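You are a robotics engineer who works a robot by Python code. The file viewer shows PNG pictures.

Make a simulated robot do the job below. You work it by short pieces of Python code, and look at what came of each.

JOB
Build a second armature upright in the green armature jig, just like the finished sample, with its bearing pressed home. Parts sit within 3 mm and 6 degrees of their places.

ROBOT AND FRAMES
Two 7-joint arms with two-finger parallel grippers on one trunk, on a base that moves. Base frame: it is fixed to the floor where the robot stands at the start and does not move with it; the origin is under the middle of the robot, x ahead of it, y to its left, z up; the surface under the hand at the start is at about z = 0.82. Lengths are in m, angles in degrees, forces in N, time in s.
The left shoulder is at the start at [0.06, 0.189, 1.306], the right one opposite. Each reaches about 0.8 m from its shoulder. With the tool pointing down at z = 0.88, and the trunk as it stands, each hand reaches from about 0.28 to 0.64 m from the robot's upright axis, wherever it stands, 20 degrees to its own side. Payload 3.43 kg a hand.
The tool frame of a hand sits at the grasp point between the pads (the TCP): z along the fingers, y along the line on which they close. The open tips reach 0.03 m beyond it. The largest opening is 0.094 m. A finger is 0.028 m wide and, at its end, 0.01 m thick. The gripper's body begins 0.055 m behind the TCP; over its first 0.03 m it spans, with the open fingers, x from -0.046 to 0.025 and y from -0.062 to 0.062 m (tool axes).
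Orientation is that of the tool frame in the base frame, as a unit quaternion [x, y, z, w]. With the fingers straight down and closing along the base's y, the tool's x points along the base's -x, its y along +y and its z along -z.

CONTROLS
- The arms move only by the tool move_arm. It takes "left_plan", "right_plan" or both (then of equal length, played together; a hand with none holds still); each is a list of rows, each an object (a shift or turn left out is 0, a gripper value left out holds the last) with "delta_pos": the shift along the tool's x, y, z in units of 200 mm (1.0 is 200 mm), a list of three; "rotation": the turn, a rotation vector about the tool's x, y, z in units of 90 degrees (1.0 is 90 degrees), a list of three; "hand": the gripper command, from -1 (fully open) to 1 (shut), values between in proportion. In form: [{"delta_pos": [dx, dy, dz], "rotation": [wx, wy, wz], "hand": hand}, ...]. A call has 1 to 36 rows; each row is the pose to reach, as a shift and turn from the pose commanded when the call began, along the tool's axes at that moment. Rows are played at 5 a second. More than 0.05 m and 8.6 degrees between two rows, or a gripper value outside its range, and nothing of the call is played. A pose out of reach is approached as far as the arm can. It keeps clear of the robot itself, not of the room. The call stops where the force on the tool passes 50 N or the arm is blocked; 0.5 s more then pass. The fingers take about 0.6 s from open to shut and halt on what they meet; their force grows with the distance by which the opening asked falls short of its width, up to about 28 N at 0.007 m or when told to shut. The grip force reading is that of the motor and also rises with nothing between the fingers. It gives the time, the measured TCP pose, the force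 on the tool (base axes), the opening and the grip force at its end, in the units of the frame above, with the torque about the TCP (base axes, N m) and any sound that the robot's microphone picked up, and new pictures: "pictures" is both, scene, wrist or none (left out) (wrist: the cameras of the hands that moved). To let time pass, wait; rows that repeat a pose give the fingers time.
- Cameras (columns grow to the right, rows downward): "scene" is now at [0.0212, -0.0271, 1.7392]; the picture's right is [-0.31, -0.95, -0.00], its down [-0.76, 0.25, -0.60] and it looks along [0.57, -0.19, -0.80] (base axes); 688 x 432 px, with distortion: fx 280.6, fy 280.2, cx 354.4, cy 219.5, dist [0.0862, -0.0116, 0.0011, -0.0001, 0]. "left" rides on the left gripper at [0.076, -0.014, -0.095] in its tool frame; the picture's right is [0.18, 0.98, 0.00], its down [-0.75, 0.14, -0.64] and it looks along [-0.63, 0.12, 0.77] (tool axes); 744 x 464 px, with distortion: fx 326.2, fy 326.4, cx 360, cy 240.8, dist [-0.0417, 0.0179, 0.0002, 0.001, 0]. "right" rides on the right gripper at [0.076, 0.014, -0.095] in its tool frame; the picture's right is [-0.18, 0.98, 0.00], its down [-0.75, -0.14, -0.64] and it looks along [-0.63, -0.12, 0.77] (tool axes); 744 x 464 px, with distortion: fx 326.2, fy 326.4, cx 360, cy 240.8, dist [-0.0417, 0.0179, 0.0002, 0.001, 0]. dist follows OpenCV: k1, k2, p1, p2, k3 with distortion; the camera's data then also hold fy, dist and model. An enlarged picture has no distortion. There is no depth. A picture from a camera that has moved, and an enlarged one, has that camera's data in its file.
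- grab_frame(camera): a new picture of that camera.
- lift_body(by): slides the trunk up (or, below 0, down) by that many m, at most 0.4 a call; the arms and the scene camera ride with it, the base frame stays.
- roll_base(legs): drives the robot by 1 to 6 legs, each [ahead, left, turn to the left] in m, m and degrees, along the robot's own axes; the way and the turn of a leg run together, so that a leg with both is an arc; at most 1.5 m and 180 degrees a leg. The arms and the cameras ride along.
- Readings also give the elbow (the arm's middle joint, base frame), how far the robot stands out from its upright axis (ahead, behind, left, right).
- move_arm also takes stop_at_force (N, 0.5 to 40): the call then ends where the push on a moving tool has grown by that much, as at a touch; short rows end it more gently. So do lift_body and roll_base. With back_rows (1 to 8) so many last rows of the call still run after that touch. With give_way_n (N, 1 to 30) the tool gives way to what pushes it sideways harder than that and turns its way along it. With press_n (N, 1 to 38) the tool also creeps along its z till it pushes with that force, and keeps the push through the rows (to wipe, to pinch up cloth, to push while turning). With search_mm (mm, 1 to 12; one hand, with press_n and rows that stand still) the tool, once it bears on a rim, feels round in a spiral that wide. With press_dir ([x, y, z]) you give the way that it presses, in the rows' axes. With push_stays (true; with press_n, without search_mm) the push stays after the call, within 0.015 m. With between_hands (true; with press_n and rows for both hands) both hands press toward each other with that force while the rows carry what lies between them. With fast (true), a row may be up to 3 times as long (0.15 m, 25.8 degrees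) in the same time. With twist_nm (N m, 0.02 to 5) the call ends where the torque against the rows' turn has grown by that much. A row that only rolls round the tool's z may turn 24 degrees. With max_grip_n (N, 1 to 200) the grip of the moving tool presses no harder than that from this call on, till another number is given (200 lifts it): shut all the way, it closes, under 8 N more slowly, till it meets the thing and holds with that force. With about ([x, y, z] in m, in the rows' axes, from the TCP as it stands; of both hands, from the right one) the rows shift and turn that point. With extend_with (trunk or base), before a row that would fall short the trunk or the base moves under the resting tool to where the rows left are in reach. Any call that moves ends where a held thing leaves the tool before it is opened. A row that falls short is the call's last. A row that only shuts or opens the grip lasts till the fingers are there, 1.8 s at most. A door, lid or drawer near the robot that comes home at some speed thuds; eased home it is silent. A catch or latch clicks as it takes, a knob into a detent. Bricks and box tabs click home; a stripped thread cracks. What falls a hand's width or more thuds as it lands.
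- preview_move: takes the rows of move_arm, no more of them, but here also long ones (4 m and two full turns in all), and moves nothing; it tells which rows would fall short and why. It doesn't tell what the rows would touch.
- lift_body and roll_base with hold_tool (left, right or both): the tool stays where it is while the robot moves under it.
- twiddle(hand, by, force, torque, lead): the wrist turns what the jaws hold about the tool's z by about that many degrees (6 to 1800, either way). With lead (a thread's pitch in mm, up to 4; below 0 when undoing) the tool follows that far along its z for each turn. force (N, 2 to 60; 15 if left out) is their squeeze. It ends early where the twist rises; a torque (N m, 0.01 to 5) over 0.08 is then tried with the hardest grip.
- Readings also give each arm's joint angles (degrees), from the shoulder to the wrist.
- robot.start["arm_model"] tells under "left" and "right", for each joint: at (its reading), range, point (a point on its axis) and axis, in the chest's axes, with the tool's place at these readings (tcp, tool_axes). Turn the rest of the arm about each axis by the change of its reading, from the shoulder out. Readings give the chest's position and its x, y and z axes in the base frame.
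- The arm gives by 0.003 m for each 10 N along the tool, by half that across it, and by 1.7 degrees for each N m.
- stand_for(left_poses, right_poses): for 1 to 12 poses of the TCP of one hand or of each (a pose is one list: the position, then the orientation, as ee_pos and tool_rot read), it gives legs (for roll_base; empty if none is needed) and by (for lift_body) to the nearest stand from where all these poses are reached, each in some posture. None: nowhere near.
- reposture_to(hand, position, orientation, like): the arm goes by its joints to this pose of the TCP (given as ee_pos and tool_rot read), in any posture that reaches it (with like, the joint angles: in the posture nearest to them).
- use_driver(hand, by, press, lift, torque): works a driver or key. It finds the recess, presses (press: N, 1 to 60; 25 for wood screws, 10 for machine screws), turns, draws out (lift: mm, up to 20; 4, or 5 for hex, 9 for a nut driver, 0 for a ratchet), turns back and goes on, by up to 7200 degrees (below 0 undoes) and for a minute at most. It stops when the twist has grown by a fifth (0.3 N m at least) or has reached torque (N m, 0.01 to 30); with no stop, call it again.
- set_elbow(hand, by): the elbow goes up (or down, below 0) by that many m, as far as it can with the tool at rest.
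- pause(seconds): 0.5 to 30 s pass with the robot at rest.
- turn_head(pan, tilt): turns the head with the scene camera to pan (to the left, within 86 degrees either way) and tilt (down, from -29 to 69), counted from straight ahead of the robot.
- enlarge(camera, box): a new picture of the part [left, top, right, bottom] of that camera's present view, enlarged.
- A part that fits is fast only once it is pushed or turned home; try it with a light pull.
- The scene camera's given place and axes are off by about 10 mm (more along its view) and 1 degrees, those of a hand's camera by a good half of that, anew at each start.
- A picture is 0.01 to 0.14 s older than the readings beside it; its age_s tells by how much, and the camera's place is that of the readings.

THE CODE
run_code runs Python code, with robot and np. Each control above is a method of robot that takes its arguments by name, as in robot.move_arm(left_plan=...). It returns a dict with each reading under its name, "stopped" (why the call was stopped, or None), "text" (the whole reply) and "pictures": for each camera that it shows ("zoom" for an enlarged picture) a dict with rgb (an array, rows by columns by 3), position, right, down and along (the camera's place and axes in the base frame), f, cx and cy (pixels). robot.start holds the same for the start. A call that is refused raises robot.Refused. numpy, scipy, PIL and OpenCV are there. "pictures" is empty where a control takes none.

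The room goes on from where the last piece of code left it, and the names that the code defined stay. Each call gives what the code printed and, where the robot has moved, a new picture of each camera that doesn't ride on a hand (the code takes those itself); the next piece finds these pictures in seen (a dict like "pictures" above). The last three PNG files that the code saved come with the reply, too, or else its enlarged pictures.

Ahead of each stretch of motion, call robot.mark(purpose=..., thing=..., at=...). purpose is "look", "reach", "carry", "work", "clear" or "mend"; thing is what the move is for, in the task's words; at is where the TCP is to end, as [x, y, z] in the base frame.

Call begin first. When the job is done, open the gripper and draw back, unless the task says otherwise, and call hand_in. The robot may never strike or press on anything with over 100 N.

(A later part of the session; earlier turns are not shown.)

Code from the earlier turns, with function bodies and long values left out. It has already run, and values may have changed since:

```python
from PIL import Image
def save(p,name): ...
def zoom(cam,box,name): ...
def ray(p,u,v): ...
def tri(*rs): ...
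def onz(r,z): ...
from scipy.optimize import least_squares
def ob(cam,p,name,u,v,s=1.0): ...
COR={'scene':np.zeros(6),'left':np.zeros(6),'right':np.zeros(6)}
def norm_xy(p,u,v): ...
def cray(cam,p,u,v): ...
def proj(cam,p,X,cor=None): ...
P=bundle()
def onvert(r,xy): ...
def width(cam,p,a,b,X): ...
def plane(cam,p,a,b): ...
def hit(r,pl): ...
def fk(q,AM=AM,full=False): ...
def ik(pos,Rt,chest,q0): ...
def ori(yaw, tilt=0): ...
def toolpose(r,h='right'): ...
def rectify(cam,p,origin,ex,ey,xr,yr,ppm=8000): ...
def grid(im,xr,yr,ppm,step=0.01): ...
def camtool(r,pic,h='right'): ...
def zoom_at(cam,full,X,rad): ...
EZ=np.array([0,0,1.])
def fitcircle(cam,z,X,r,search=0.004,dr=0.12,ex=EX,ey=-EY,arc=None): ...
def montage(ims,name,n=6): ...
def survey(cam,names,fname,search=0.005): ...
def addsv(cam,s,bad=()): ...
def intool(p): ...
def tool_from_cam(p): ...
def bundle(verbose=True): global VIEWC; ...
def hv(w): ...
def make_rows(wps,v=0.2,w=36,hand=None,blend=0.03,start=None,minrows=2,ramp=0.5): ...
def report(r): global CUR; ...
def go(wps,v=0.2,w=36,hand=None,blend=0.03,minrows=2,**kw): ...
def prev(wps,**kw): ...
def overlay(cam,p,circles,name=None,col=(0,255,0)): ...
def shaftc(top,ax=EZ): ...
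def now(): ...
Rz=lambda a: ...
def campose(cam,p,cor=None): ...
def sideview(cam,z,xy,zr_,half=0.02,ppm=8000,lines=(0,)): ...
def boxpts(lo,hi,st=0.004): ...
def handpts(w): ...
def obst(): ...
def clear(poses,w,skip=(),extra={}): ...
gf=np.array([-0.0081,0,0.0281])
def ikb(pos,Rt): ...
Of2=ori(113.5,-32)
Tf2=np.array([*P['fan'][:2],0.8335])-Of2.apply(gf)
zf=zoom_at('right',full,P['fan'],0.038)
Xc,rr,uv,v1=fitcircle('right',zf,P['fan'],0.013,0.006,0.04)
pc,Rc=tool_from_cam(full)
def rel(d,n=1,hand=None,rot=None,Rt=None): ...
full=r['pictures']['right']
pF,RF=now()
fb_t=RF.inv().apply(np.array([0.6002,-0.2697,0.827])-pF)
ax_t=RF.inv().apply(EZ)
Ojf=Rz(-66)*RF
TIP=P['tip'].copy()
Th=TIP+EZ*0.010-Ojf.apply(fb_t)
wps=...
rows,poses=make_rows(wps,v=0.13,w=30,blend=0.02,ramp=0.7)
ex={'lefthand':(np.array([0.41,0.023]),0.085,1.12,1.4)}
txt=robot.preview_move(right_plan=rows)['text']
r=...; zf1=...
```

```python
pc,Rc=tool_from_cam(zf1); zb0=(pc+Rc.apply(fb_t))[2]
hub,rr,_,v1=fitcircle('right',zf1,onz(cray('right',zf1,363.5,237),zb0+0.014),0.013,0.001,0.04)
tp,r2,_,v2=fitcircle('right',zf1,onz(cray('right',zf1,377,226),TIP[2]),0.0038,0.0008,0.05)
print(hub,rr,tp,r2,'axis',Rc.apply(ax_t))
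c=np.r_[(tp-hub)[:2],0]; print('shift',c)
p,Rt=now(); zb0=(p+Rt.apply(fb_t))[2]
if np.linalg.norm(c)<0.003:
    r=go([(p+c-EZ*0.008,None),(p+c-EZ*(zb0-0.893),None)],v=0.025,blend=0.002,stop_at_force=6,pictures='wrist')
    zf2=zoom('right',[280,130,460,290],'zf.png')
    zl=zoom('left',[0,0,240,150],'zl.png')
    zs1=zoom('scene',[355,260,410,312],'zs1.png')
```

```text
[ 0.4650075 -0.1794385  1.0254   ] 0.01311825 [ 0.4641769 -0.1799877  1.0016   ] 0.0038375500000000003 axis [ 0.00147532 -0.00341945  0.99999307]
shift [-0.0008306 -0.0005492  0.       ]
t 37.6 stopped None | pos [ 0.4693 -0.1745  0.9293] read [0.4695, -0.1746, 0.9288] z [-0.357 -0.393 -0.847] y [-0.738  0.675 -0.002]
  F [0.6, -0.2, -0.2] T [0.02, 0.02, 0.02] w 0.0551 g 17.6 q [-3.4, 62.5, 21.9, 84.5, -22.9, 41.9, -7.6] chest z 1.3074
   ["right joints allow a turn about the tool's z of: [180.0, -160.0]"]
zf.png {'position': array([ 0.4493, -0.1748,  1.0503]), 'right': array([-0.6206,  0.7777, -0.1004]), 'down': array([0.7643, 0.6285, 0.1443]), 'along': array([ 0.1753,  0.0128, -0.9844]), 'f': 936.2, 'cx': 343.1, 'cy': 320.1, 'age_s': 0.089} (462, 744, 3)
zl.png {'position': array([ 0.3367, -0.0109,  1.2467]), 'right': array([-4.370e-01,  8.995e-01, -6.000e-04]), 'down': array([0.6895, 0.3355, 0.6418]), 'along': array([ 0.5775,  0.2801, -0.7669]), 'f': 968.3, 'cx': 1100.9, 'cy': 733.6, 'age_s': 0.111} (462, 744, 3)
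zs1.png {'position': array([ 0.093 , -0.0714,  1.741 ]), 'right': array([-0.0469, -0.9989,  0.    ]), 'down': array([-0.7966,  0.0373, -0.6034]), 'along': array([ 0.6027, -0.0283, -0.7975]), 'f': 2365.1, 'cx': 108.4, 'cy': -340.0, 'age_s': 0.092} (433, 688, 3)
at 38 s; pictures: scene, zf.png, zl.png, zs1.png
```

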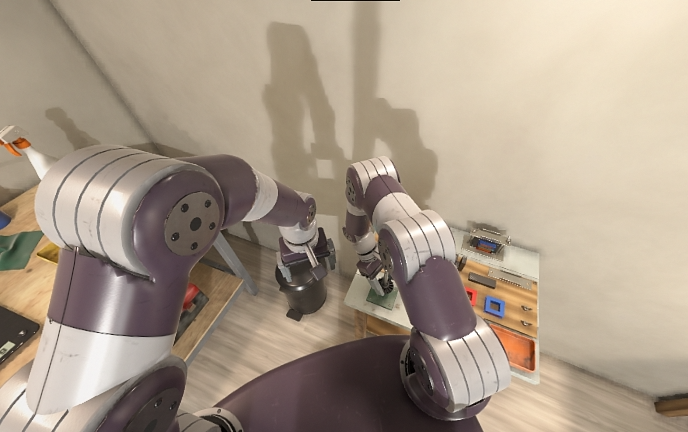

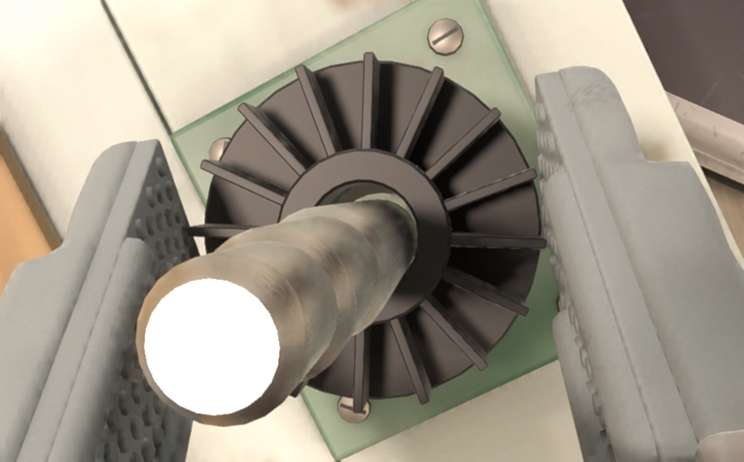

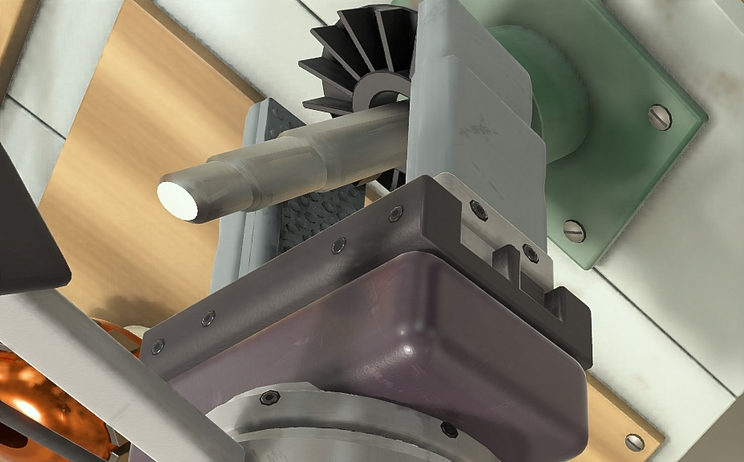

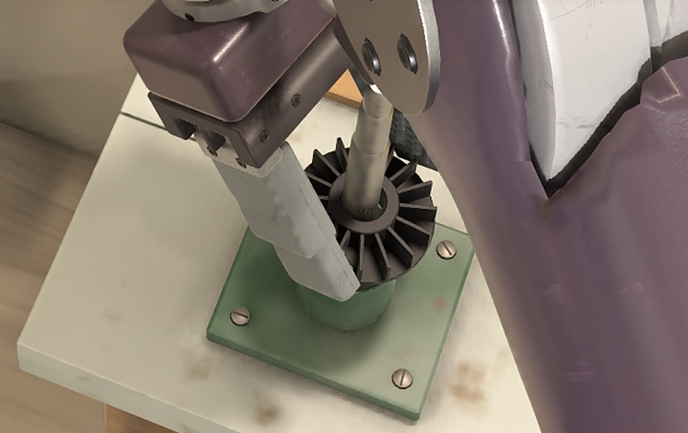

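```python
pc,Rc=tool_from_cam(zf2); zb0=(pc+Rc.apply(fb_t))[2]
hub,rr,_,v1=fitcircle('right',zf2,onz(cray('right',zf2,363.5,237),zb0+0.014),0.013,0.0005,0.03)
tp,r2,_,v2=fitcircle('right',zf2,onz(cray('right',zf2,212,346),TIP[2]),0.0038,0.0008,0.12)
print(hub,rr,tp,r2,zb0)
s=survey('right',['js_nr','js_fl'],'m.png',0.003)
zz=zoom('right',[345,185,395,240],'zz.png')
overlay('right',zz,[(np.array([hub[0],hub[1],h]),0.007) for h in (0.887,0.897,hub[2],0.92,0.93)],'zz.png')
```

```text
[ 0.4636015 -0.180302   0.9087   ] 0.01326325 [ 0.4649102 -0.1792548  1.0016   ] 0.00389345 0.894685405051497
right js_nr [0.3 0.5] r 3.75
right js_fl [0.8 0.7] r 3.78
zz.png {'position': array([ 0.4493, -0.1748,  1.0503]), 'right': array([-0.6206,  0.7777, -0.1004]), 'down': array([0.7643, 0.6285, 0.1443]), 'along': array([ 0.1753,  0.0128, -0.9844]), 'f': 2734.0, 'cx': 288.2, 'cy': 468.2, 'age_s': 0.089} (462, 744, 3)
at 38 s; pictures: m.png, zz.png
```

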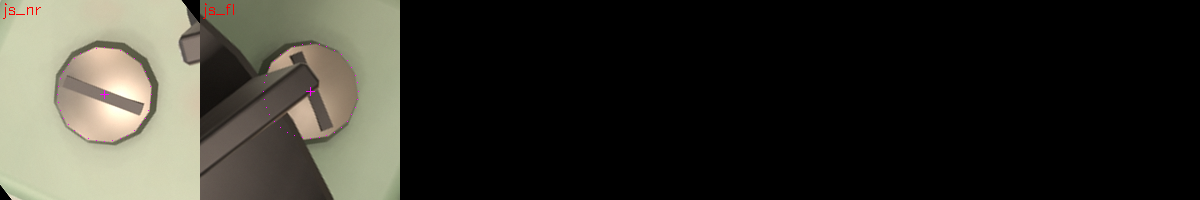

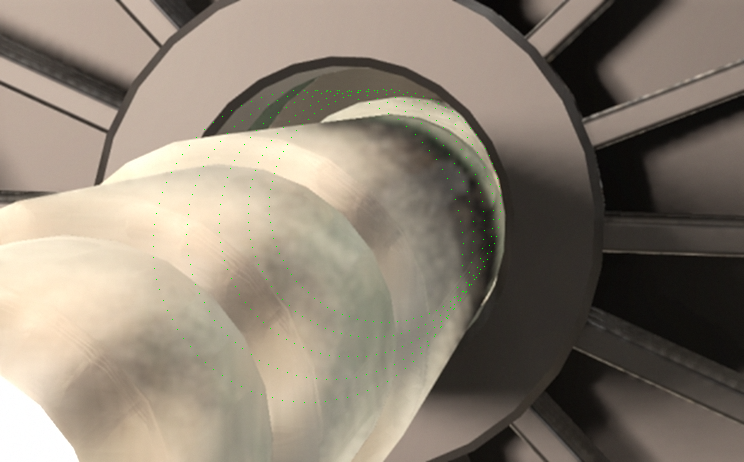

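```python
p,Rt=now(); c=np.array([0.0011,0.0012,0])
r=go([(p+c-EZ*0.004,None),(p+c-EZ*0.028,None)],v=0.018,blend=0.002,stop_at_force=6,pictures='wrist')
p,Rt=now(); print('fan bottom',p+Rt.apply(fb_t))
zf2=zoom('right',[280,130,460,290],'zf.png')
zl=zoom('left',[0,0,240,150],'zl.png')
zs1=zoom('scene',[355,260,410,312],'zs1.png')
```

```text
t 40.2 stopped stopped in row 10 (right hand): the force on the tool changed by as much as was asked; the commanded pose now lies on the row's line, as far along as the tool got | pos [ 0.4698 -0.1735  0.9061] read [0.4701, -0.1736, 0.9062] z [-0.356 -0.393 -0.848] y [-0.738  0.675 -0.003]
  F [-0.4, -0.2, 0.5] T [0.02, 0.01, -0.01] w 0.0551 g 17.4 q [-3.6, 66.7, 21.8, 81.0, -23.0, 41.4, -7.3] chest z 1.3074
   ["right joints allow a turn about the tool's z of: [180.0, -160.0]", "stopped in row 10 (right hand): the force on the tool changed by as much as was asked; the commanded pose now lies on the row's line, as far along as the tool got"]
fan bottom [ 0.46435258 -0.17984119  0.87094575]
zf.png {'position': array([ 0.4494, -0.1739,  1.0264]), 'right': array([-0.62  ,  0.778 , -0.1017]), 'down': array([0.7642, 0.6281, 0.1465]), 'along': array([ 0.1778,  0.0132, -0.984 ]), 'f': 936.2, 'cx': 343.1, 'cy': 320.1, 'age_s': 0.098} (462, 744, 3)
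zl.png {'position': array([ 0.3369, -0.0108,  1.2467]), 'right': array([-4.371e-01,  8.994e-01, -6.000e-04]), 'down': array([0.6896, 0.3356, 0.6416]), 'along': array([ 0.5774,  0.2801, -0.767 ]), 'f': 968.3, 'cx': 1100.9, 'cy': 733.6, 'age_s': 0.086} (462, 744, 3)
zs1.png {'position': array([ 0.0931, -0.0713,  1.7409]), 'right': array([-4.680e-02, -9.989e-01,  1.000e-04]), 'down': array([-0.7966,  0.0373, -0.6033]), 'along': array([ 0.6026, -0.0283, -0.7975]), 'f': 2365.1, 'cx': 108.4, 'cy': -340.0, 'age_s': 0.101} (433, 688, 3)
at 40 s; pictures: scene, zf.png, zl.png, zs1.png
```

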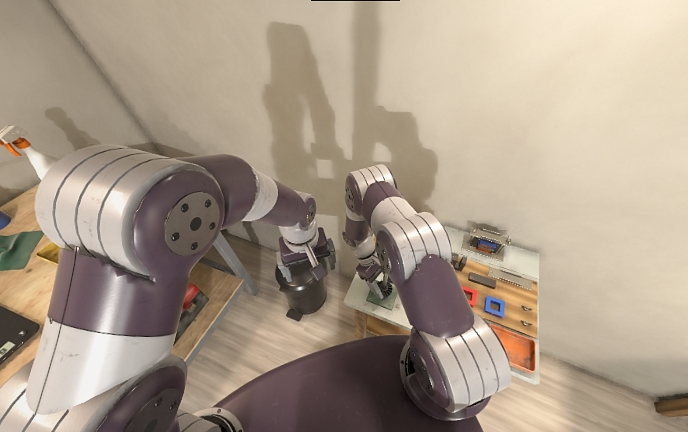

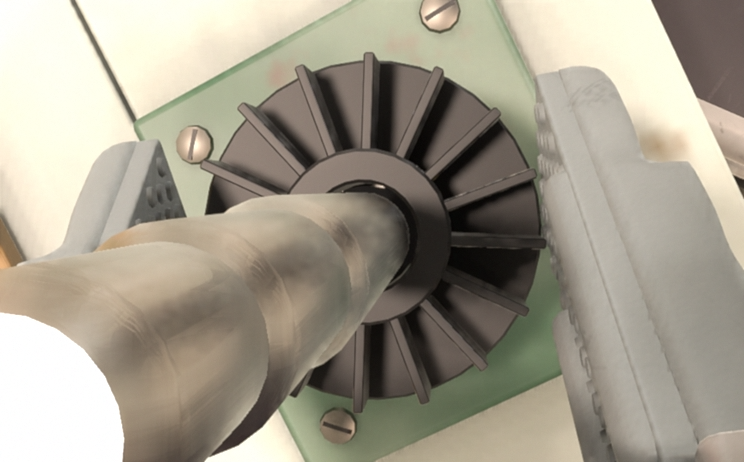

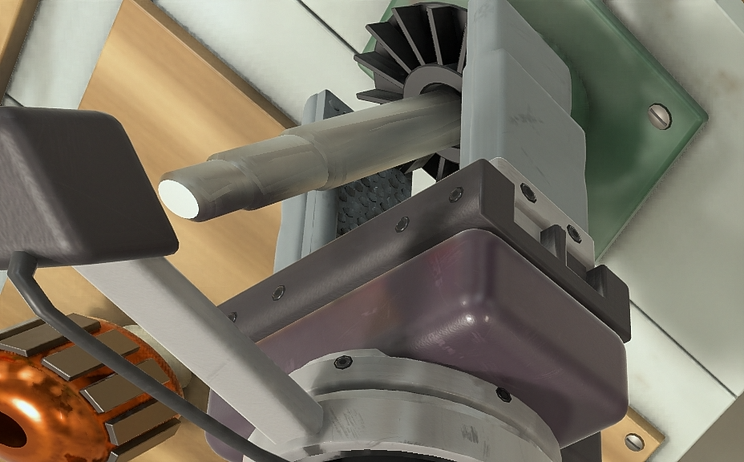

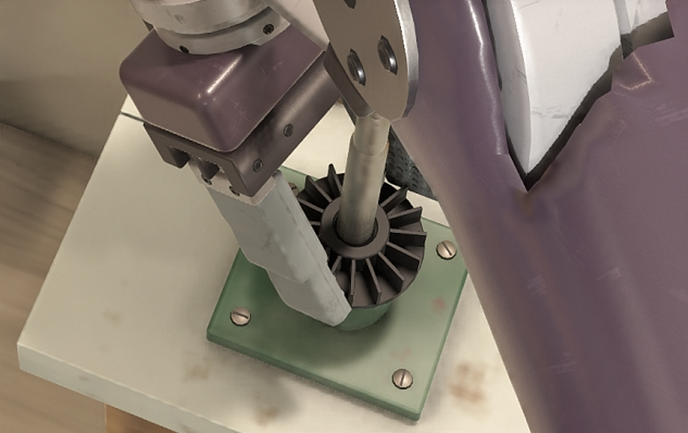

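```python
P['fan']=np.array([*P['jig'][:2],0.885])
_ob0=obst
def obst():
    o=_ob0(); o['fan']=(P['jig'],.028,.871,.885); o['shaft2']=(P['jig'],.006,.954,1.002); o['board']=(P['core'],.3,.7,.827)
    o['lefthand']=(np.array([0.41,0.023]),0.085,1.12,1.4); o.update(EXTRA); return o
EXTRA={}
Oc=ori(6.3,0); Tc=np.array([*P['core'][:2],0.8965])
p,Rt=now()
wps=[(p+np.array([0.035,0.03,0.065]),ori(42,-26)),([0.58,-0.235,1.0],ori(20,-9)),(Tc+EZ*0.075,Oc),(Tc+EZ*0.045,Oc)]
rows,poses=make_rows(wps,v=0.14,w=34,blend=0.025)
_,dense=make_rows(wps,v=0.14/3,w=34/3,blend=0.025)
clear(dense,0.072); print(len(rows),robot.preview_move(right_plan=rows)['text'])
```

```text
{'jig': (18, 'fingers', 0), 'shaft': (17, 'body', 0), 'shaft2': (11, 'body', 0), 'core': (14, 'fingers', 38), 'fan': (7, 'fingers', 1)}
15 every row is in reach
at 40 s; pictures: scene
```

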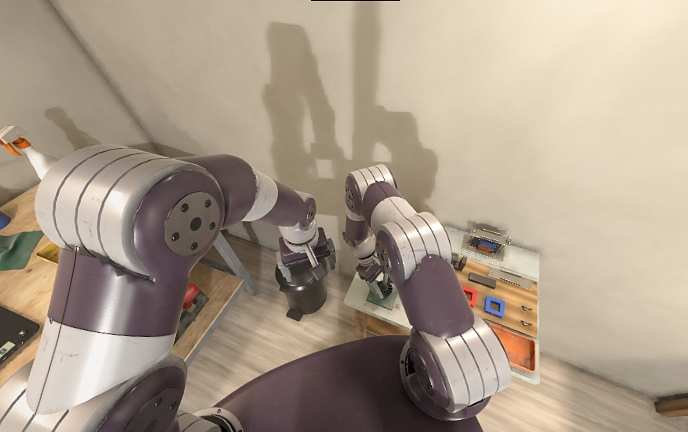

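```python
robot.mark(purpose='clear',thing='fan',at=wps[0][0].tolist())
r=robot.move_arm(right_plan=[{'hand':hv(0.076)}],max_grip_n=200); report(r)
robot.mark(purpose='reach',thing='core',at=Tc.tolist())
r=go(wps,v=0.14,w=34,blend=0.025,pictures='wrist')
full=r['pictures']['right']; save(full,'R8.png')
zco=zoom_at('right',full,P['core']-EZ*0.025,0.05)
Xc,rr,uv,v1=fitcircle('right',zco,P['core'],0.0073,0.006,0.05); print('core',Xc,rr,P['core'])
overlay('right',zco,[(np.array([*Xc[:2],h]),q) for h,q in [(0.887,.026),(0.852,.026),(0.827,.013),(P['core'][2],.0073)]],'zco.png')
zl=zoom('left',[0,0,240,200],'zl.png')
```

```text
t 40.7 stopped None | pos [ 0.4699 -0.1738  0.9061] read [0.4701, -0.1738, 0.9062] z [-0.356 -0.393 -0.848] y [-0.738  0.675 -0.003]
  F [-0.3, -0.8, 0.5] T [0.0, 0.01, 0.0] w 0.0763 g 0.1 q [-3.5, 66.8, 21.7, 80.9, -22.9, 41.4, -7.4] chest z 1.3074
   ["right joints allow a turn about the tool's z of: [180.0, -160.0]"]
t 44.2 stopped None | pos [ 0.6344 -0.3141  0.9396] read [0.6338, -0.3141, 0.9398] z [-0.003 -0.002 -1.   ] y [-0.115  0.993 -0.002]
  F [1.0, 0.7, 0.3] T [-0.01, 0.02, 0.02] w 0.0763 g 0.1 q [26.9, 65.6, 15.3, 69.4, -0.3, 29.7, -18.0] chest z 1.3086
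   ["right joints allow a turn about the tool's z of: [190.0, -150.0]"]
core [ 0.63406992 -0.31453969  0.90152596] 0.007192125 [ 0.63347542 -0.31521569  0.90152596]
zl.png {'position': array([ 0.3377, -0.0118,  1.2477]), 'right': array([-4.356e-01,  9.001e-01, -1.000e-04]), 'down': array([0.6903, 0.3342, 0.6417]), 'along': array([ 0.5776,  0.2795, -0.7669]), 'f': 730.9, 'cx': 894.9, 'cy': 553.7, 'age_s': 0.108} (462, 744, 3)
at 44 s; pictures: scene, R8.png, zco.png, zl.png
```

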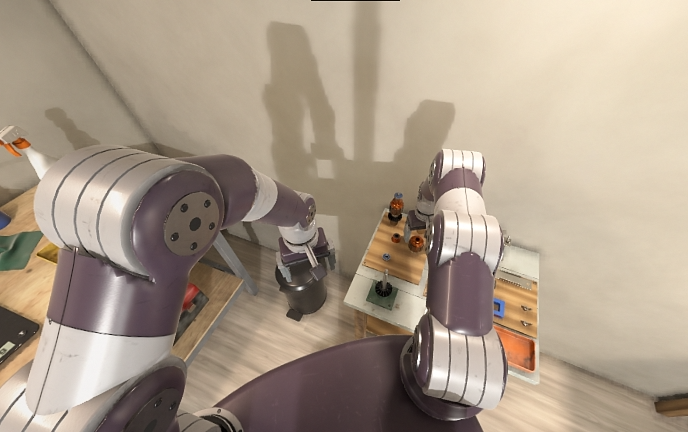

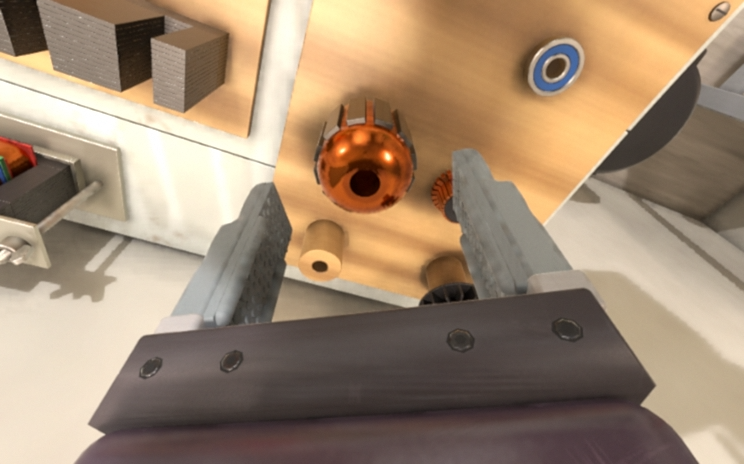

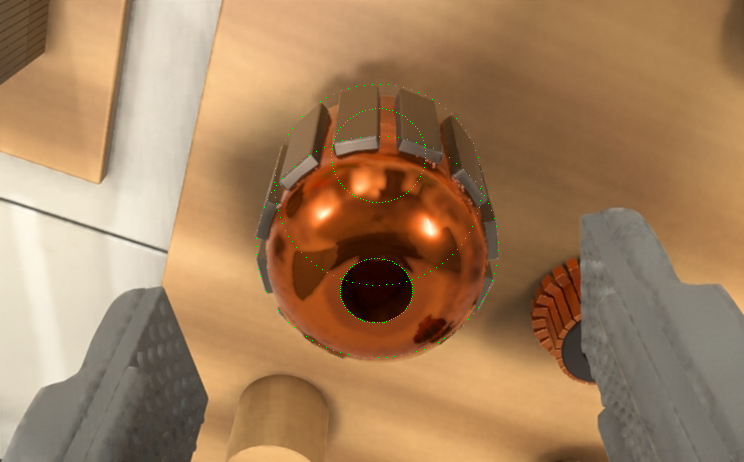

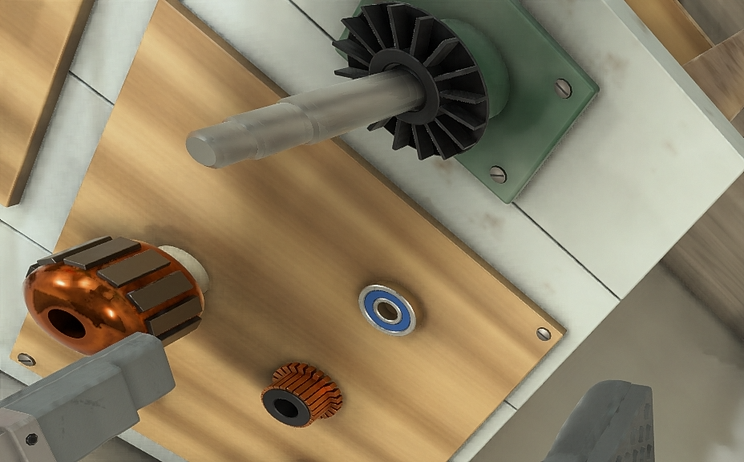

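```python
Tc=np.array([0.6337,-0.3150,0.8958])
r=go([(Tc,Oc)],v=0.025,stop_at_force=5,pictures='wrist')
full=r['pictures']['right']
zco=zoom_at('right',full,P['core']-EZ*0.025,0.05)
Xc,rr,uv,v1=fitcircle('right',zco,P['core'],0.0073,0.006,0.05); print('core',Xc,rr,P['core'])
overlay('right',zco,[(np.array([*Xc[:2],h]),q) for h,q in [(0.8855,.026),(0.853,.026),(P['core'][2],.0073)]],'zco.png')
pc,Rc=tool_from_cam(full); print('core top in tool',Rc.inv().apply(Xc-pc))
```

```text
t 47.0 stopped None | pos [ 0.633  -0.3143  0.8966] read [0.6334, -0.314, 0.8969] z [ 0. -0. -1.] y [-0.106  0.994 -0.   ]
  F [0.2, 0.1, -0.4] T [0.01, 0.02, 0.02] w 0.0763 g 0.0 q [27.0, 72.7, 15.2, 64.1, -0.1, 27.7, -17.8] chest z 1.3086
   ["right joints allow a turn about the tool's z of: [190.0, -150.0]"]
core [ 0.63304142 -0.31460019  0.90152596] 0.007222374999999999 [ 0.63347542 -0.31521569  0.90152596]
core top in tool [-0.00038356 -0.00011109 -0.00515462]
at 47 s; pictures: scene, zco.png
```

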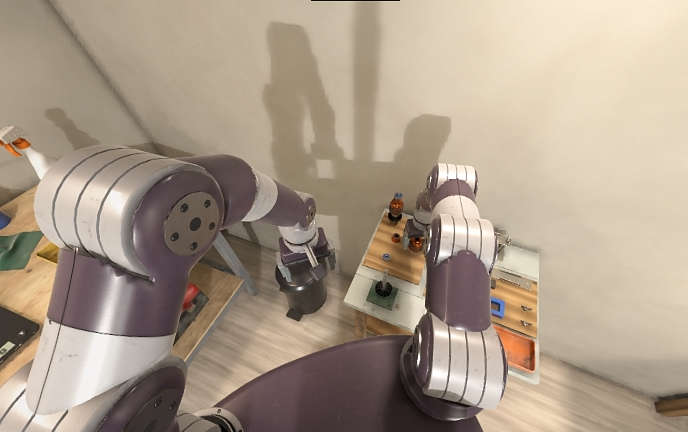

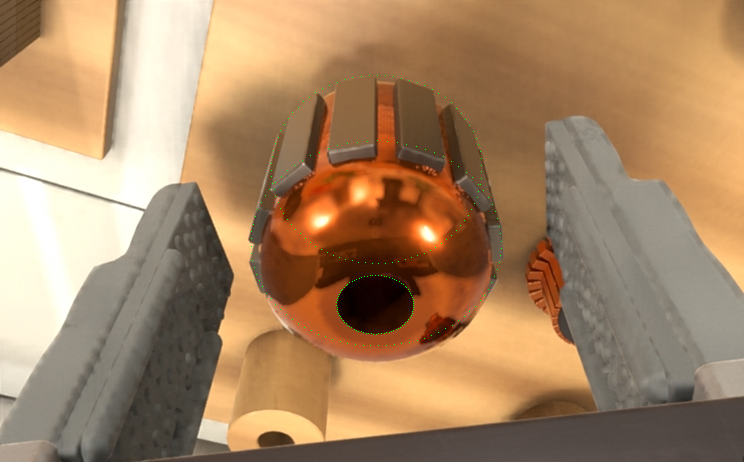

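```python
r=robot.move_arm(right_plan=[{'hand':1.0}],pictures='wrist'); report(r)
zk0=zoom('right',[275,85,465,285],'zk0.png')
pK,RK=now()
kb_t=RK.inv().apply(np.array([pK[0]+0.0003,pK[1],0.827])-pK); print(kb_t)
Ojk=Rz(14)*RK; Th=TIP+EZ*0.012-Ojk.apply(kb_t)
wps=[(pK+EZ*0.07,None),(pK+np.array([-0.07,0.05,0.205]),Rz(7)*RK),(Th+EZ*0.02,Ojk),(Th,Ojk)]
rows,poses=make_rows(wps,v=0.14,w=30,blend=0.025,ramp=0.7)
clear(poses,0.052,skip=['core','board'])
for pp,Rk in poses: c=pp+Rk.apply(kb_t); print((c-TIP).round(3),end=' ')
txt=robot.preview_move(right_plan=rows)['text']; print(txt)
if 'every row' in txt and 0.046<r['right_gripper_width']<0.055:
    robot.mark(purpose='carry',thing='core',at=(Th-EZ*0.129).tolist())
    r=robot.move_arm(right_plan=rows,pictures='wrist'); report(r)
    zk1=zoom('right',[275,0,465,285],'zk1.png')
    zl=zoom('left',[0,0,240,150],'zl.png')
    zs1=zoom('scene',[355,245,415,310],'zs1.png')
```

```text
t 48.2 stopped None | pos [ 0.6331 -0.3146  0.8963] read [0.6334, -0.3143, 0.8966] z [-0.002  0.001 -1.   ] y [-0.106  0.994  0.001]
  F [0.0, -1.0, 0.3] T [-0.02, 0.0, 0.03] w 0.0519 g 28.2 q [27.1, 72.9, 15.2, 64.0, 0.1, 27.9, -18.0] chest z 1.3086
   ["right joints allow a turn about the tool's z of: [190.0, -150.0]"]
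zk0.png {'position': array([ 0.5561, -0.309 ,  0.9909]), 'right': array([0.0786, 0.9969, 0.0013]), 'down': array([ 0.7645, -0.0611,  0.6418]), 'along': array([ 0.6399, -0.0495, -0.7669]), 'f': 746.2, 'cx': 349.0, 'cy': 360.3, 'age_s': 0.091} (462, 744, 3)
[-4.04105755e-04 -8.73476433e-05  6.92989394e-02]
{'comm': (35, 'fingers', 0)}
[ 0.169 -0.135 -0.171] [ 0.169 -0.135 -0.16 ] [ 0.169 -0.135 -0.142] [ 0.168 -0.135 -0.117] [ 0.162 -0.13  -0.093] [ 0.151 -0.123 -0.07 ] [ 0.14  -0.114 -0.048] [ 0.128 -0.106 -0.025] [ 0.116 -0.098 -0.003] [ 0.104 -0.089  0.018] [ 0.088 -0.076  0.029] [ 0.069 -0.059  0.031] [ 0.049 -0.042  0.031] [ 0.028 -0.024  0.032] [ 0.011 -0.009  0.03 ] [ 0.001 -0.001  0.025] [0.    0.    0.016] [0.    0.    0.012] every row is in reach
t 52.1 stopped None | pos [ 0.4628 -0.179   1.082 ] read [0.4631, -0.1786, 1.0823] z [ 0.001 -0.002 -1.   ] y [-0.344  0.939 -0.002]
  F [0.1, 0.3, -7.0] T [-0.05, 0.01, -0.02] w 0.0519 g 27.4 q [7.3, 17.9, 29.3, 118.1, -0.6, 14.5, -11.5] chest z 1.3086
   ["right joints allow a turn about the tool's z of: [180.0, -160.0]"]
zk1.png {'position': array([ 0.3866, -0.1919,  1.1765]), 'right': array([-0.1653,  0.9863, -0.0028]), 'down': array([0.7553, 0.1283, 0.6428]), 'along': array([ 0.6342,  0.1042, -0.7661]), 'f': 519.5, 'cx': 356.0, 'cy': 391.1, 'age_s': 0.08} (462, 744, 3)
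zl.png {'position': array([ 0.3381, -0.0106,  1.2465]), 'right': array([-4.364e-01,  8.998e-01,  4.000e-04]), 'down': array([0.6901, 0.3344, 0.6418]), 'along': array([ 0.5773,  0.2804, -0.7669]), 'f': 968.3, 'cx': 1100.9, 'cy': 733.6, 'age_s': 0.101} (462, 744, 3)
zs1.png {'position': array([ 0.0936, -0.0723,  1.7409]), 'right': array([-4.690e-02, -9.989e-01, -5.000e-04]), 'down': array([-0.7968,  0.0377, -0.6031]), 'along': array([ 0.6024, -0.0279, -0.7977]), 'f': 1887.5, 'cx': 139.0, 'cy': -170.9, 'age_s': 0.083} (433, 688, 3)
at 52 s; pictures: scene, zk1.png, zl.png, zs1.png
```

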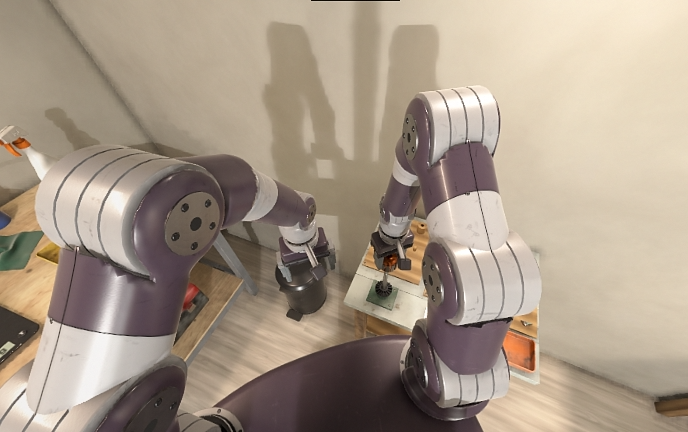

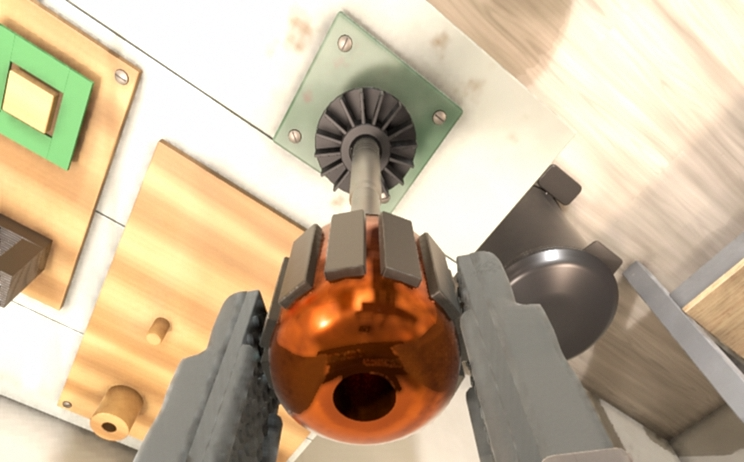

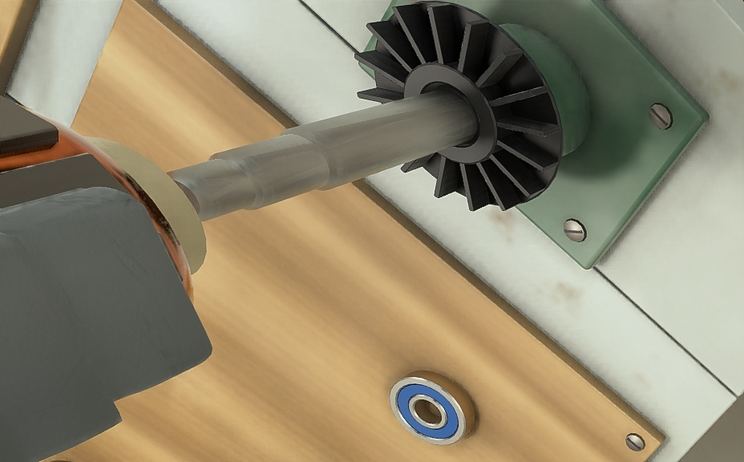

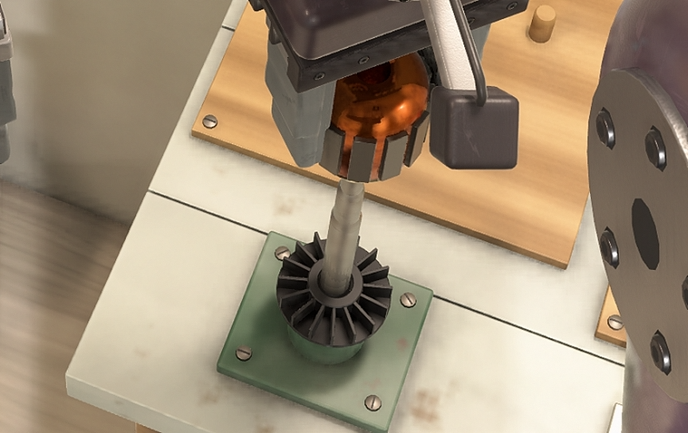

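```python
def fixview(cam,names,search=0.003):
    import io,contextlib
    with contextlib.redirect_stdout(io.StringIO()): s=survey(cam,names,'m_.png',search)
    import os; os.remove('m_.png')
    z=list(s.values())[0][0]; k=(cam,)+tuple(np.round(z['position'],4))+tuple(np.round(z['along'],4))
    def f(x):
        r=[x[:3]/0.0006,x[3:]/np.radians(0.08)]
        for n,(z,uv) in s.items():
            d=np.linalg.norm(P[n]-z['position']); r.append((proj(cam,z,P[n],{cam:COR[cam]+x})[0]-uv)/z['f']*d/0.0002)
        return np.concatenate(r)
    q=least_squares(f,np.zeros(6),x_scale=0.001,loss='soft_l1'); VIEWC[k]=q.x
    print(cam,'view fix',(q.x[:3]*1000).round(1),np.degrees(q.x[3:]).round(2),'res',q.fun[6:].round(1))
fixview('right',['js_nr','js_nl','js_fr','b2s','bs_fr','ws_fl'])
fixview('left',['js_nl','js_fl','brg','bs_nl','comm'])
fixview('scene',['js_nl','js_nr','js_fr','bs_nl'])
pc,Rc=tool_from_cam(zk1); zt=(pc+Rc.apply(kb_t))[2]+0.0745
zk2=zoom('right',[275,85,465,285],'zk2.png')
for z,zz_ in [(zk0,0.9015),(zk2,zt)]:
    Xc,rr,uv,v1=fitcircle('right',z,np.array([*tool_from_cam(z)[0][:2],zz_]),0.0073,0.004,0.05); print('core top',Xc,rr,uv)
zl=zoom('left',[0,0,140,130],'zl.png')
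Image.fromarray(np.hstack([sideview(c,z,TIP,(0.94,1.07),half=0.03,ppm=6000,lines=(0,.007,.013,.026)) for c,z in [('right',zk2),('left',zl),('scene',zs1)]])).save('sv.png')
print(TIP)
```

```text
right view fix [ 0.3  0.5 -0.4] [-0.08 -0.03  0.06] res [ 0.2 -0.   0.4 -0.2 -0.8  1.7  0.4 -0.6 -0.2  0.2]
left view fix [ 0.1 -0.  -0.2] [-0.   -0.03 -0.01] res [-0.1  0.1  0.4 -0.3  0.2  0.2 -0.1 -0.3 -0.3  0.2]
scene view fix [-0.   0.   0.1] [-0.01 -0.01 -0.02] res [-0.3  0.4  0.  -0.8  0.  -0.1  0.3  0.5]
zk2.png {'position': array([ 0.3866, -0.1919,  1.1765]), 'right': array([-0.1653,  0.9863, -0.0028]), 'down': array([0.7553, 0.1283, 0.6428]), 'along': array([ 0.6342,  0.1042, -0.7661]), 'f': 746.2, 'cx': 349.0, 'cy': 360.3, 'age_s': 0.08} (462, 744, 3)
core top [ 0.63277031 -0.31482072  0.9015    ] 0.00727625 [360.68898678 369.8530706 ]
core top [ 0.46360832 -0.17888268  1.08689609] 0.0073549999999999996 [360.53563788 369.92834861]
zl.png {'position': array([ 0.3381, -0.0106,  1.2465]), 'right': array([-4.364e-01,  8.998e-01,  4.000e-04]), 'down': array([0.6901, 0.3344, 0.6418]), 'along': array([ 0.5773,  0.2804, -0.7669]), 'f': 1123.8, 'cx': 1376.1, 'cy': 851.1, 'age_s': 0.101} (462, 744, 3)
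right picture right = [ 0.159 -0.987  0.   ]
left picture right = [-0.781 -0.625  0.   ]
scene picture right = [-0.258 -0.966  0.   ]
[ 0.46424048 -0.17919959  1.00157675]
at 52 s; pictures: zk2.png, zl.png, sv.png
```

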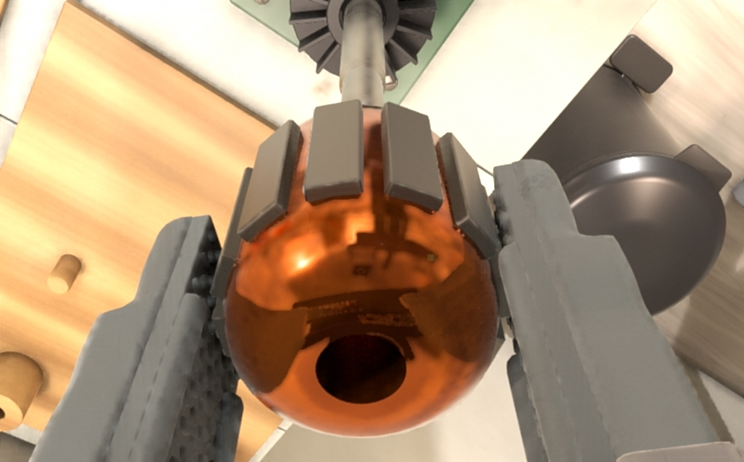

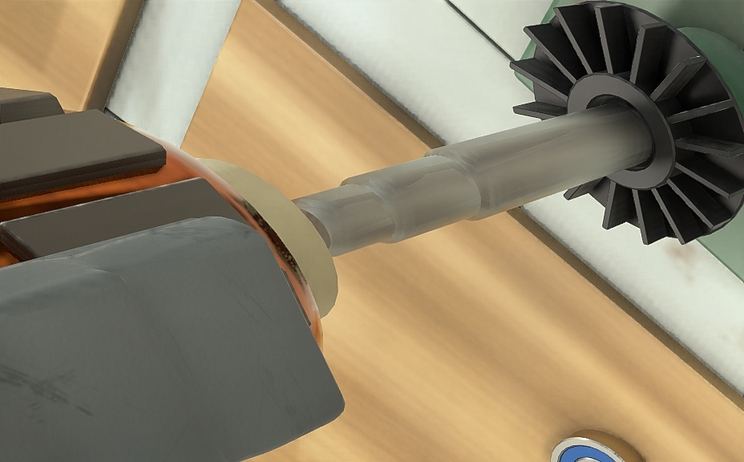

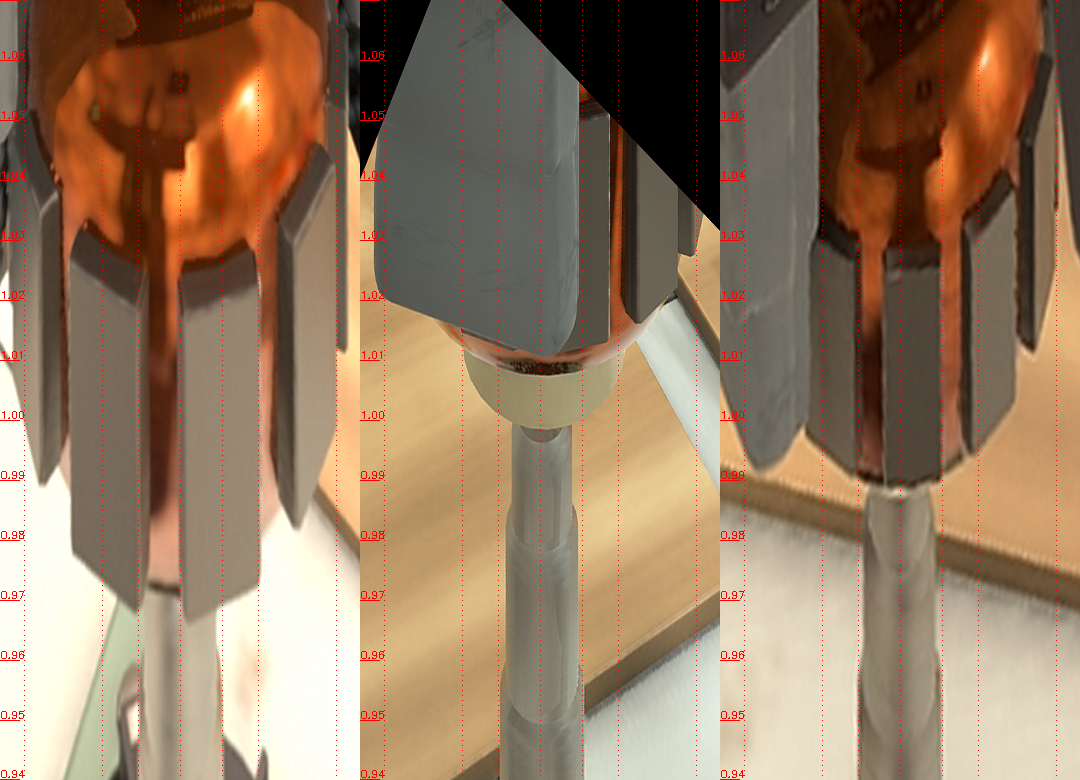

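```python
p,Rt=now(); c=np.array([0.00055,-0.00025,0])
r=go([(p+c-EZ*0.008,None),(p+c-EZ*0.133,None)],v=0.025,blend=0.002,stop_at_force=10,pictures='wrist')
p,Rt=now(); print('core bottom',p+Rt.apply(kb_t))
zk3=zoom('right',[275,85,465,335],'zk3.png')
zl=zoom('left',[0,0,240,150],'zl.png')
zs1=zoom('scene',[355,255,410,312],'zs1.png')
```

```text
t 58.7 stopped stopped in row 30 (right hand): the force on the tool changed by as much as was asked; the commanded pose now lies on the row's line, as far along as the tool got | pos [ 0.4643 -0.1794  0.9543] read [0.4646, -0.1799, 0.954] z [-0.001  0.    -1.   ] y [-0.344  0.939  0.   ]
  F [0.5, 1.0, -6.3] T [0.07, 0.02, -0.01] w 0.0519 g 27.7 q [7.7, 45.1, 29.3, 109.2, 0.8, -3.7, -13.3] chest z 1.3104
   ["right joints allow a turn about the tool's z of: [340.0, -320.0]", "stopped in row 30 (right hand): the force on the tool changed by as much as was asked; the commanded pose now lies on the row's line, as far along as the tool got"]
core bottom [ 0.46462163 -0.17933769  0.88500354]
zk3.png {'position': array([ 0.3881, -0.1917,  1.0495]), 'right': array([-1.655e-01,  9.862e-01,  2.000e-04]), 'down': array([0.7563, 0.1268, 0.6419]), 'along': array([ 0.6329,  0.1064, -0.7668]), 'f': 597.0, 'cx': 353.5, 'cy': 288.2, 'age_s': 0.104} (462, 744, 3)
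zl.png {'position': array([ 0.3391, -0.0099,  1.247 ]), 'right': array([-4.366e-01,  8.997e-01, -4.000e-04]), 'down': array([0.6892, 0.3347, 0.6427]), 'along': array([ 0.5783,  0.2803, -0.7661]), 'f': 968.3, 'cx': 1100.9, 'cy': 733.6, 'age_s': 0.091} (462, 744, 3)
zs1.png {'position': array([ 0.0936, -0.0714,  1.7442]), 'right': array([-0.0467, -0.9989,  0.    ]), 'down': array([-0.7968,  0.0373, -0.6031]), 'along': array([ 0.6024, -0.0282, -0.7977]), 'f': 2157.2, 'cx': 128.8, 'cy': -272.0, 'age_s': 0.106} (433, 688, 3)
at 59 s; pictures: scene, zk3.png, zl.png, zs1.png
```

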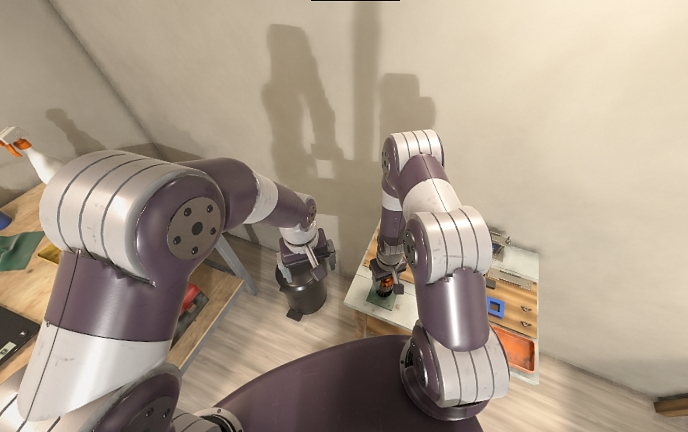

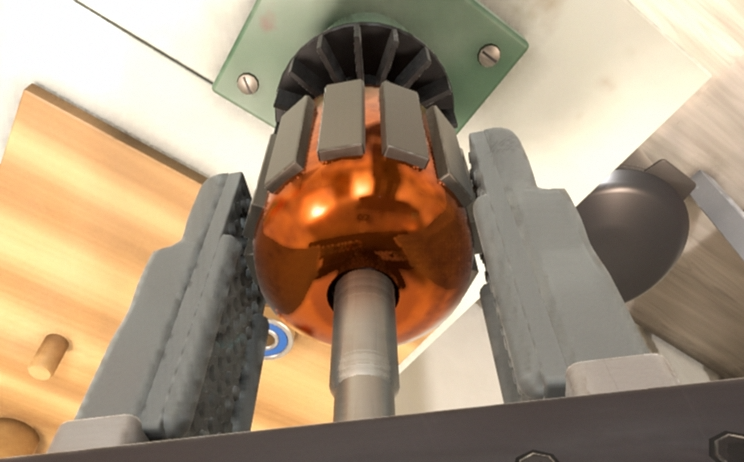

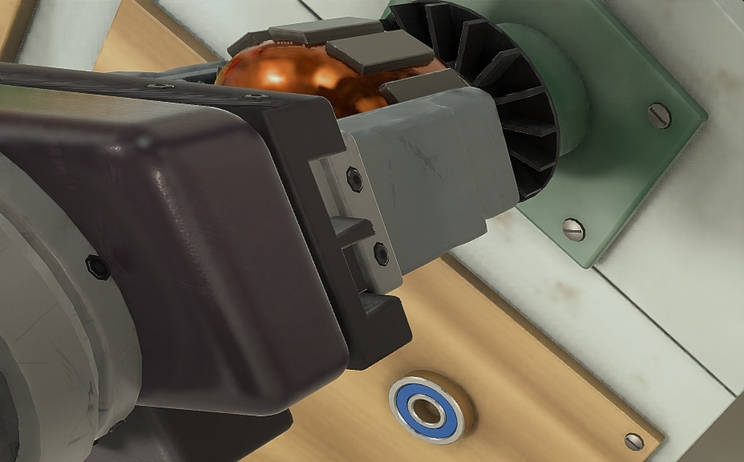

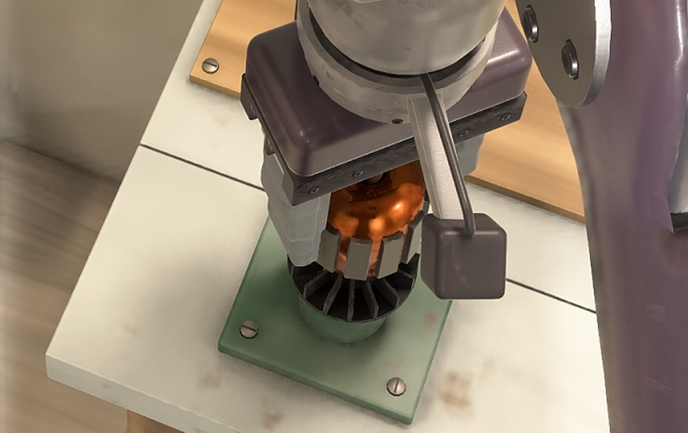

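```python
EXTRA={'core':(P['jig'],.0265,.885,.9595),'peg':(P['core'],.007,.827,.86)}
gm=np.array([0,0,0.023]); Mc=np.array([*P['comm'][:2],0.8443])
for yaw in [-10,0,10]:
  for t in [0,8,12,16]:
    O=ori(yaw,t); T=Mc-O.apply(gm); print(yaw,t,end=' '); clear([(T+EZ*h,O) for h in (0,0.02,0.04,0.06)],0.05,skip=['comm','board'])
```

```text
-10 0 {'sample': (4, 'body', 0), 'sample2': (15, 'body', 0), 'peg': (29, 'fingers', 0)}
-10 8 {'sample': (17, 'body', 0), 'sample2': (28, 'body', 2), 'peg': (27, 'fingers', 0)}
-10 12 {'sample': (23, 'body', 0), 'sample2': (34, 'body', 2), 'peg': (26, 'fingers', 0)}
-10 16 {'sample': (29, 'body', 0), 'peg': (25, 'fingers', 0)}
0 0 {'sample': (5, 'body', 0), 'sample2': (16, 'body', 0), 'peg': (34, 'fingers', 0)}
0 8 {'sample': (18, 'body', 0), 'sample2': (29, 'body', 2), 'peg': (31, 'fingers', 0)}
0 12 {'sample': (24, 'body', 0), 'sample2': (35, 'body', 2), 'peg': (30, 'fingers', 0)}
0 16 {'sample': (30, 'body', 0), 'peg': (28, 'fingers', 0)}
10 0 {'sample': (3, 'body', 0), 'sample2': (14, 'body', 0)}
10 8 {'sample': (17, 'body', 0), 'sample2': (28, 'body', 2), 'peg': (38, 'fingers', 0)}
10 12 {'sample': (23, 'body', 0), 'sample2': (34, 'body', 2), 'peg': (36, 'fingers', 0)}
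10 16 {'sample': (29, 'body', 0), 'sample2': (40, 'body', 2), 'peg': (34, 'fingers', 0)}
at 59 s; pictures: none, as the robot has not moved
```

```python
Om=ori(5,10); Tm=Mc-Om.apply(gm)
p,Rt=now()
wps=[(p+np.array([0.02,0.005,0.085]),ori(19,1)),([0.60,-0.215,1.0],ori(10,8)),(Tm+np.array([-0.012,0,0.07]),Om),(Tm+EZ*0.028,Om)]
rows,poses=make_rows(wps,v=0.14,w=34,blend=0.025)
_,dense=make_rows(wps,v=0.14/3,w=34/3,blend=0.025)
clear(dense[:18],0.07); clear(dense[18:],0.06); txt=robot.preview_move(right_plan=rows)['text']; print(len(rows),txt)
assert 'every row' in txt
robot.mark(purpose='clear',thing='core',at=wps[0][0].tolist())
r=robot.move_arm(right_plan=[{'hand':hv(0.07)}]); report(r)
robot.mark(purpose='reach',thing='commutator',at=Tm.tolist())
r=go(wps,v=0.14,w=34,blend=0.025,hand=lambda t:hv(0.07 if t<0.45 else 0.05),pictures='wrist')
full=r['pictures']['right']; save(full,'R8.png')
zco=zoom_at('right',full,P['comm']-EZ*0.01,0.035)
Xc,rr,uv,v1=fitcircle('right',zco,P['comm'],0.0063,0.005,0.05); print('comm',Xc,rr,P['comm'])
overlay('right',zco,[(np.array([*Xc[:2],h]),q) for h,q in [(0.8515,.0135),(0.827,.017),(0.832,.017),(P['comm'][2],.0063)]],'zco.png')
zl=zoom('left',[0,0,240,200],'zl.png')
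```

```text
{'shaft': (27, 'fingers', 4), 'shaft2': (9, 'body', 0), 'core': (7, 'fingers', 4)}
{'comm': (18, 'fingers', 23), 'sample': (21, 'body', 23), 'sample2': (32, 'body', 23), 'board': (36, 'fingers', 23), 'peg': (39, 'fingers', 21)}
16 every row is in reach
t 59.3 stopped None | pos [ 0.4638 -0.1788  0.9544] read [0.4636, -0.1792, 0.9541] z [ 0.001  0.    -1.   ] y [-0.344  0.939  0.   ]
  F [-0.9, 0.1, -0.3] T [-0.01, 0.0, -0.05] w 0.0698 g 0.1 q [7.6, 45.2, 29.2, 109.0, 0.8, -3.6, -13.1] chest z 1.3122
   ["right joints allow a turn about the tool's z of: [340.0, -320.0]"]
t 63.0 stopped None | pos [ 0.6803 -0.2544  0.8943] read [0.6803, -0.2544, 0.8943] z [ 0.17   0.02  -0.985] y [-0.093  0.996  0.004]
  F [0.1, 0.1, 0.1] T [0.02, 0.03, -0.01] w 0.05 g 0.0 q [20.1, 74.6, 16.0, 60.1, 5.5, 19.7, -15.1] chest z 1.3114
   ["right joints allow a turn about the tool's z of: [180.0, -150.0]"]
comm [ 0.6826161  -0.25160721  0.85196932] 0.0062553750000000005 [ 0.6840626  -0.25215246  0.85196932]
zl.png {'position': array([ 0.3379, -0.012 ,  1.2462]), 'right': array([-4.352e-01,  9.003e-01,  9.000e-04]), 'down': array([0.6909, 0.3334, 0.6416]), 'along': array([ 0.5774,  0.2798, -0.767 ]), 'f': 730.9, 'cx': 894.9, 'cy': 553.7, 'age_s': 0.086} (462, 744, 3)
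at 63 s; pictures: scene, R8.png, zco.png, zl.png
```

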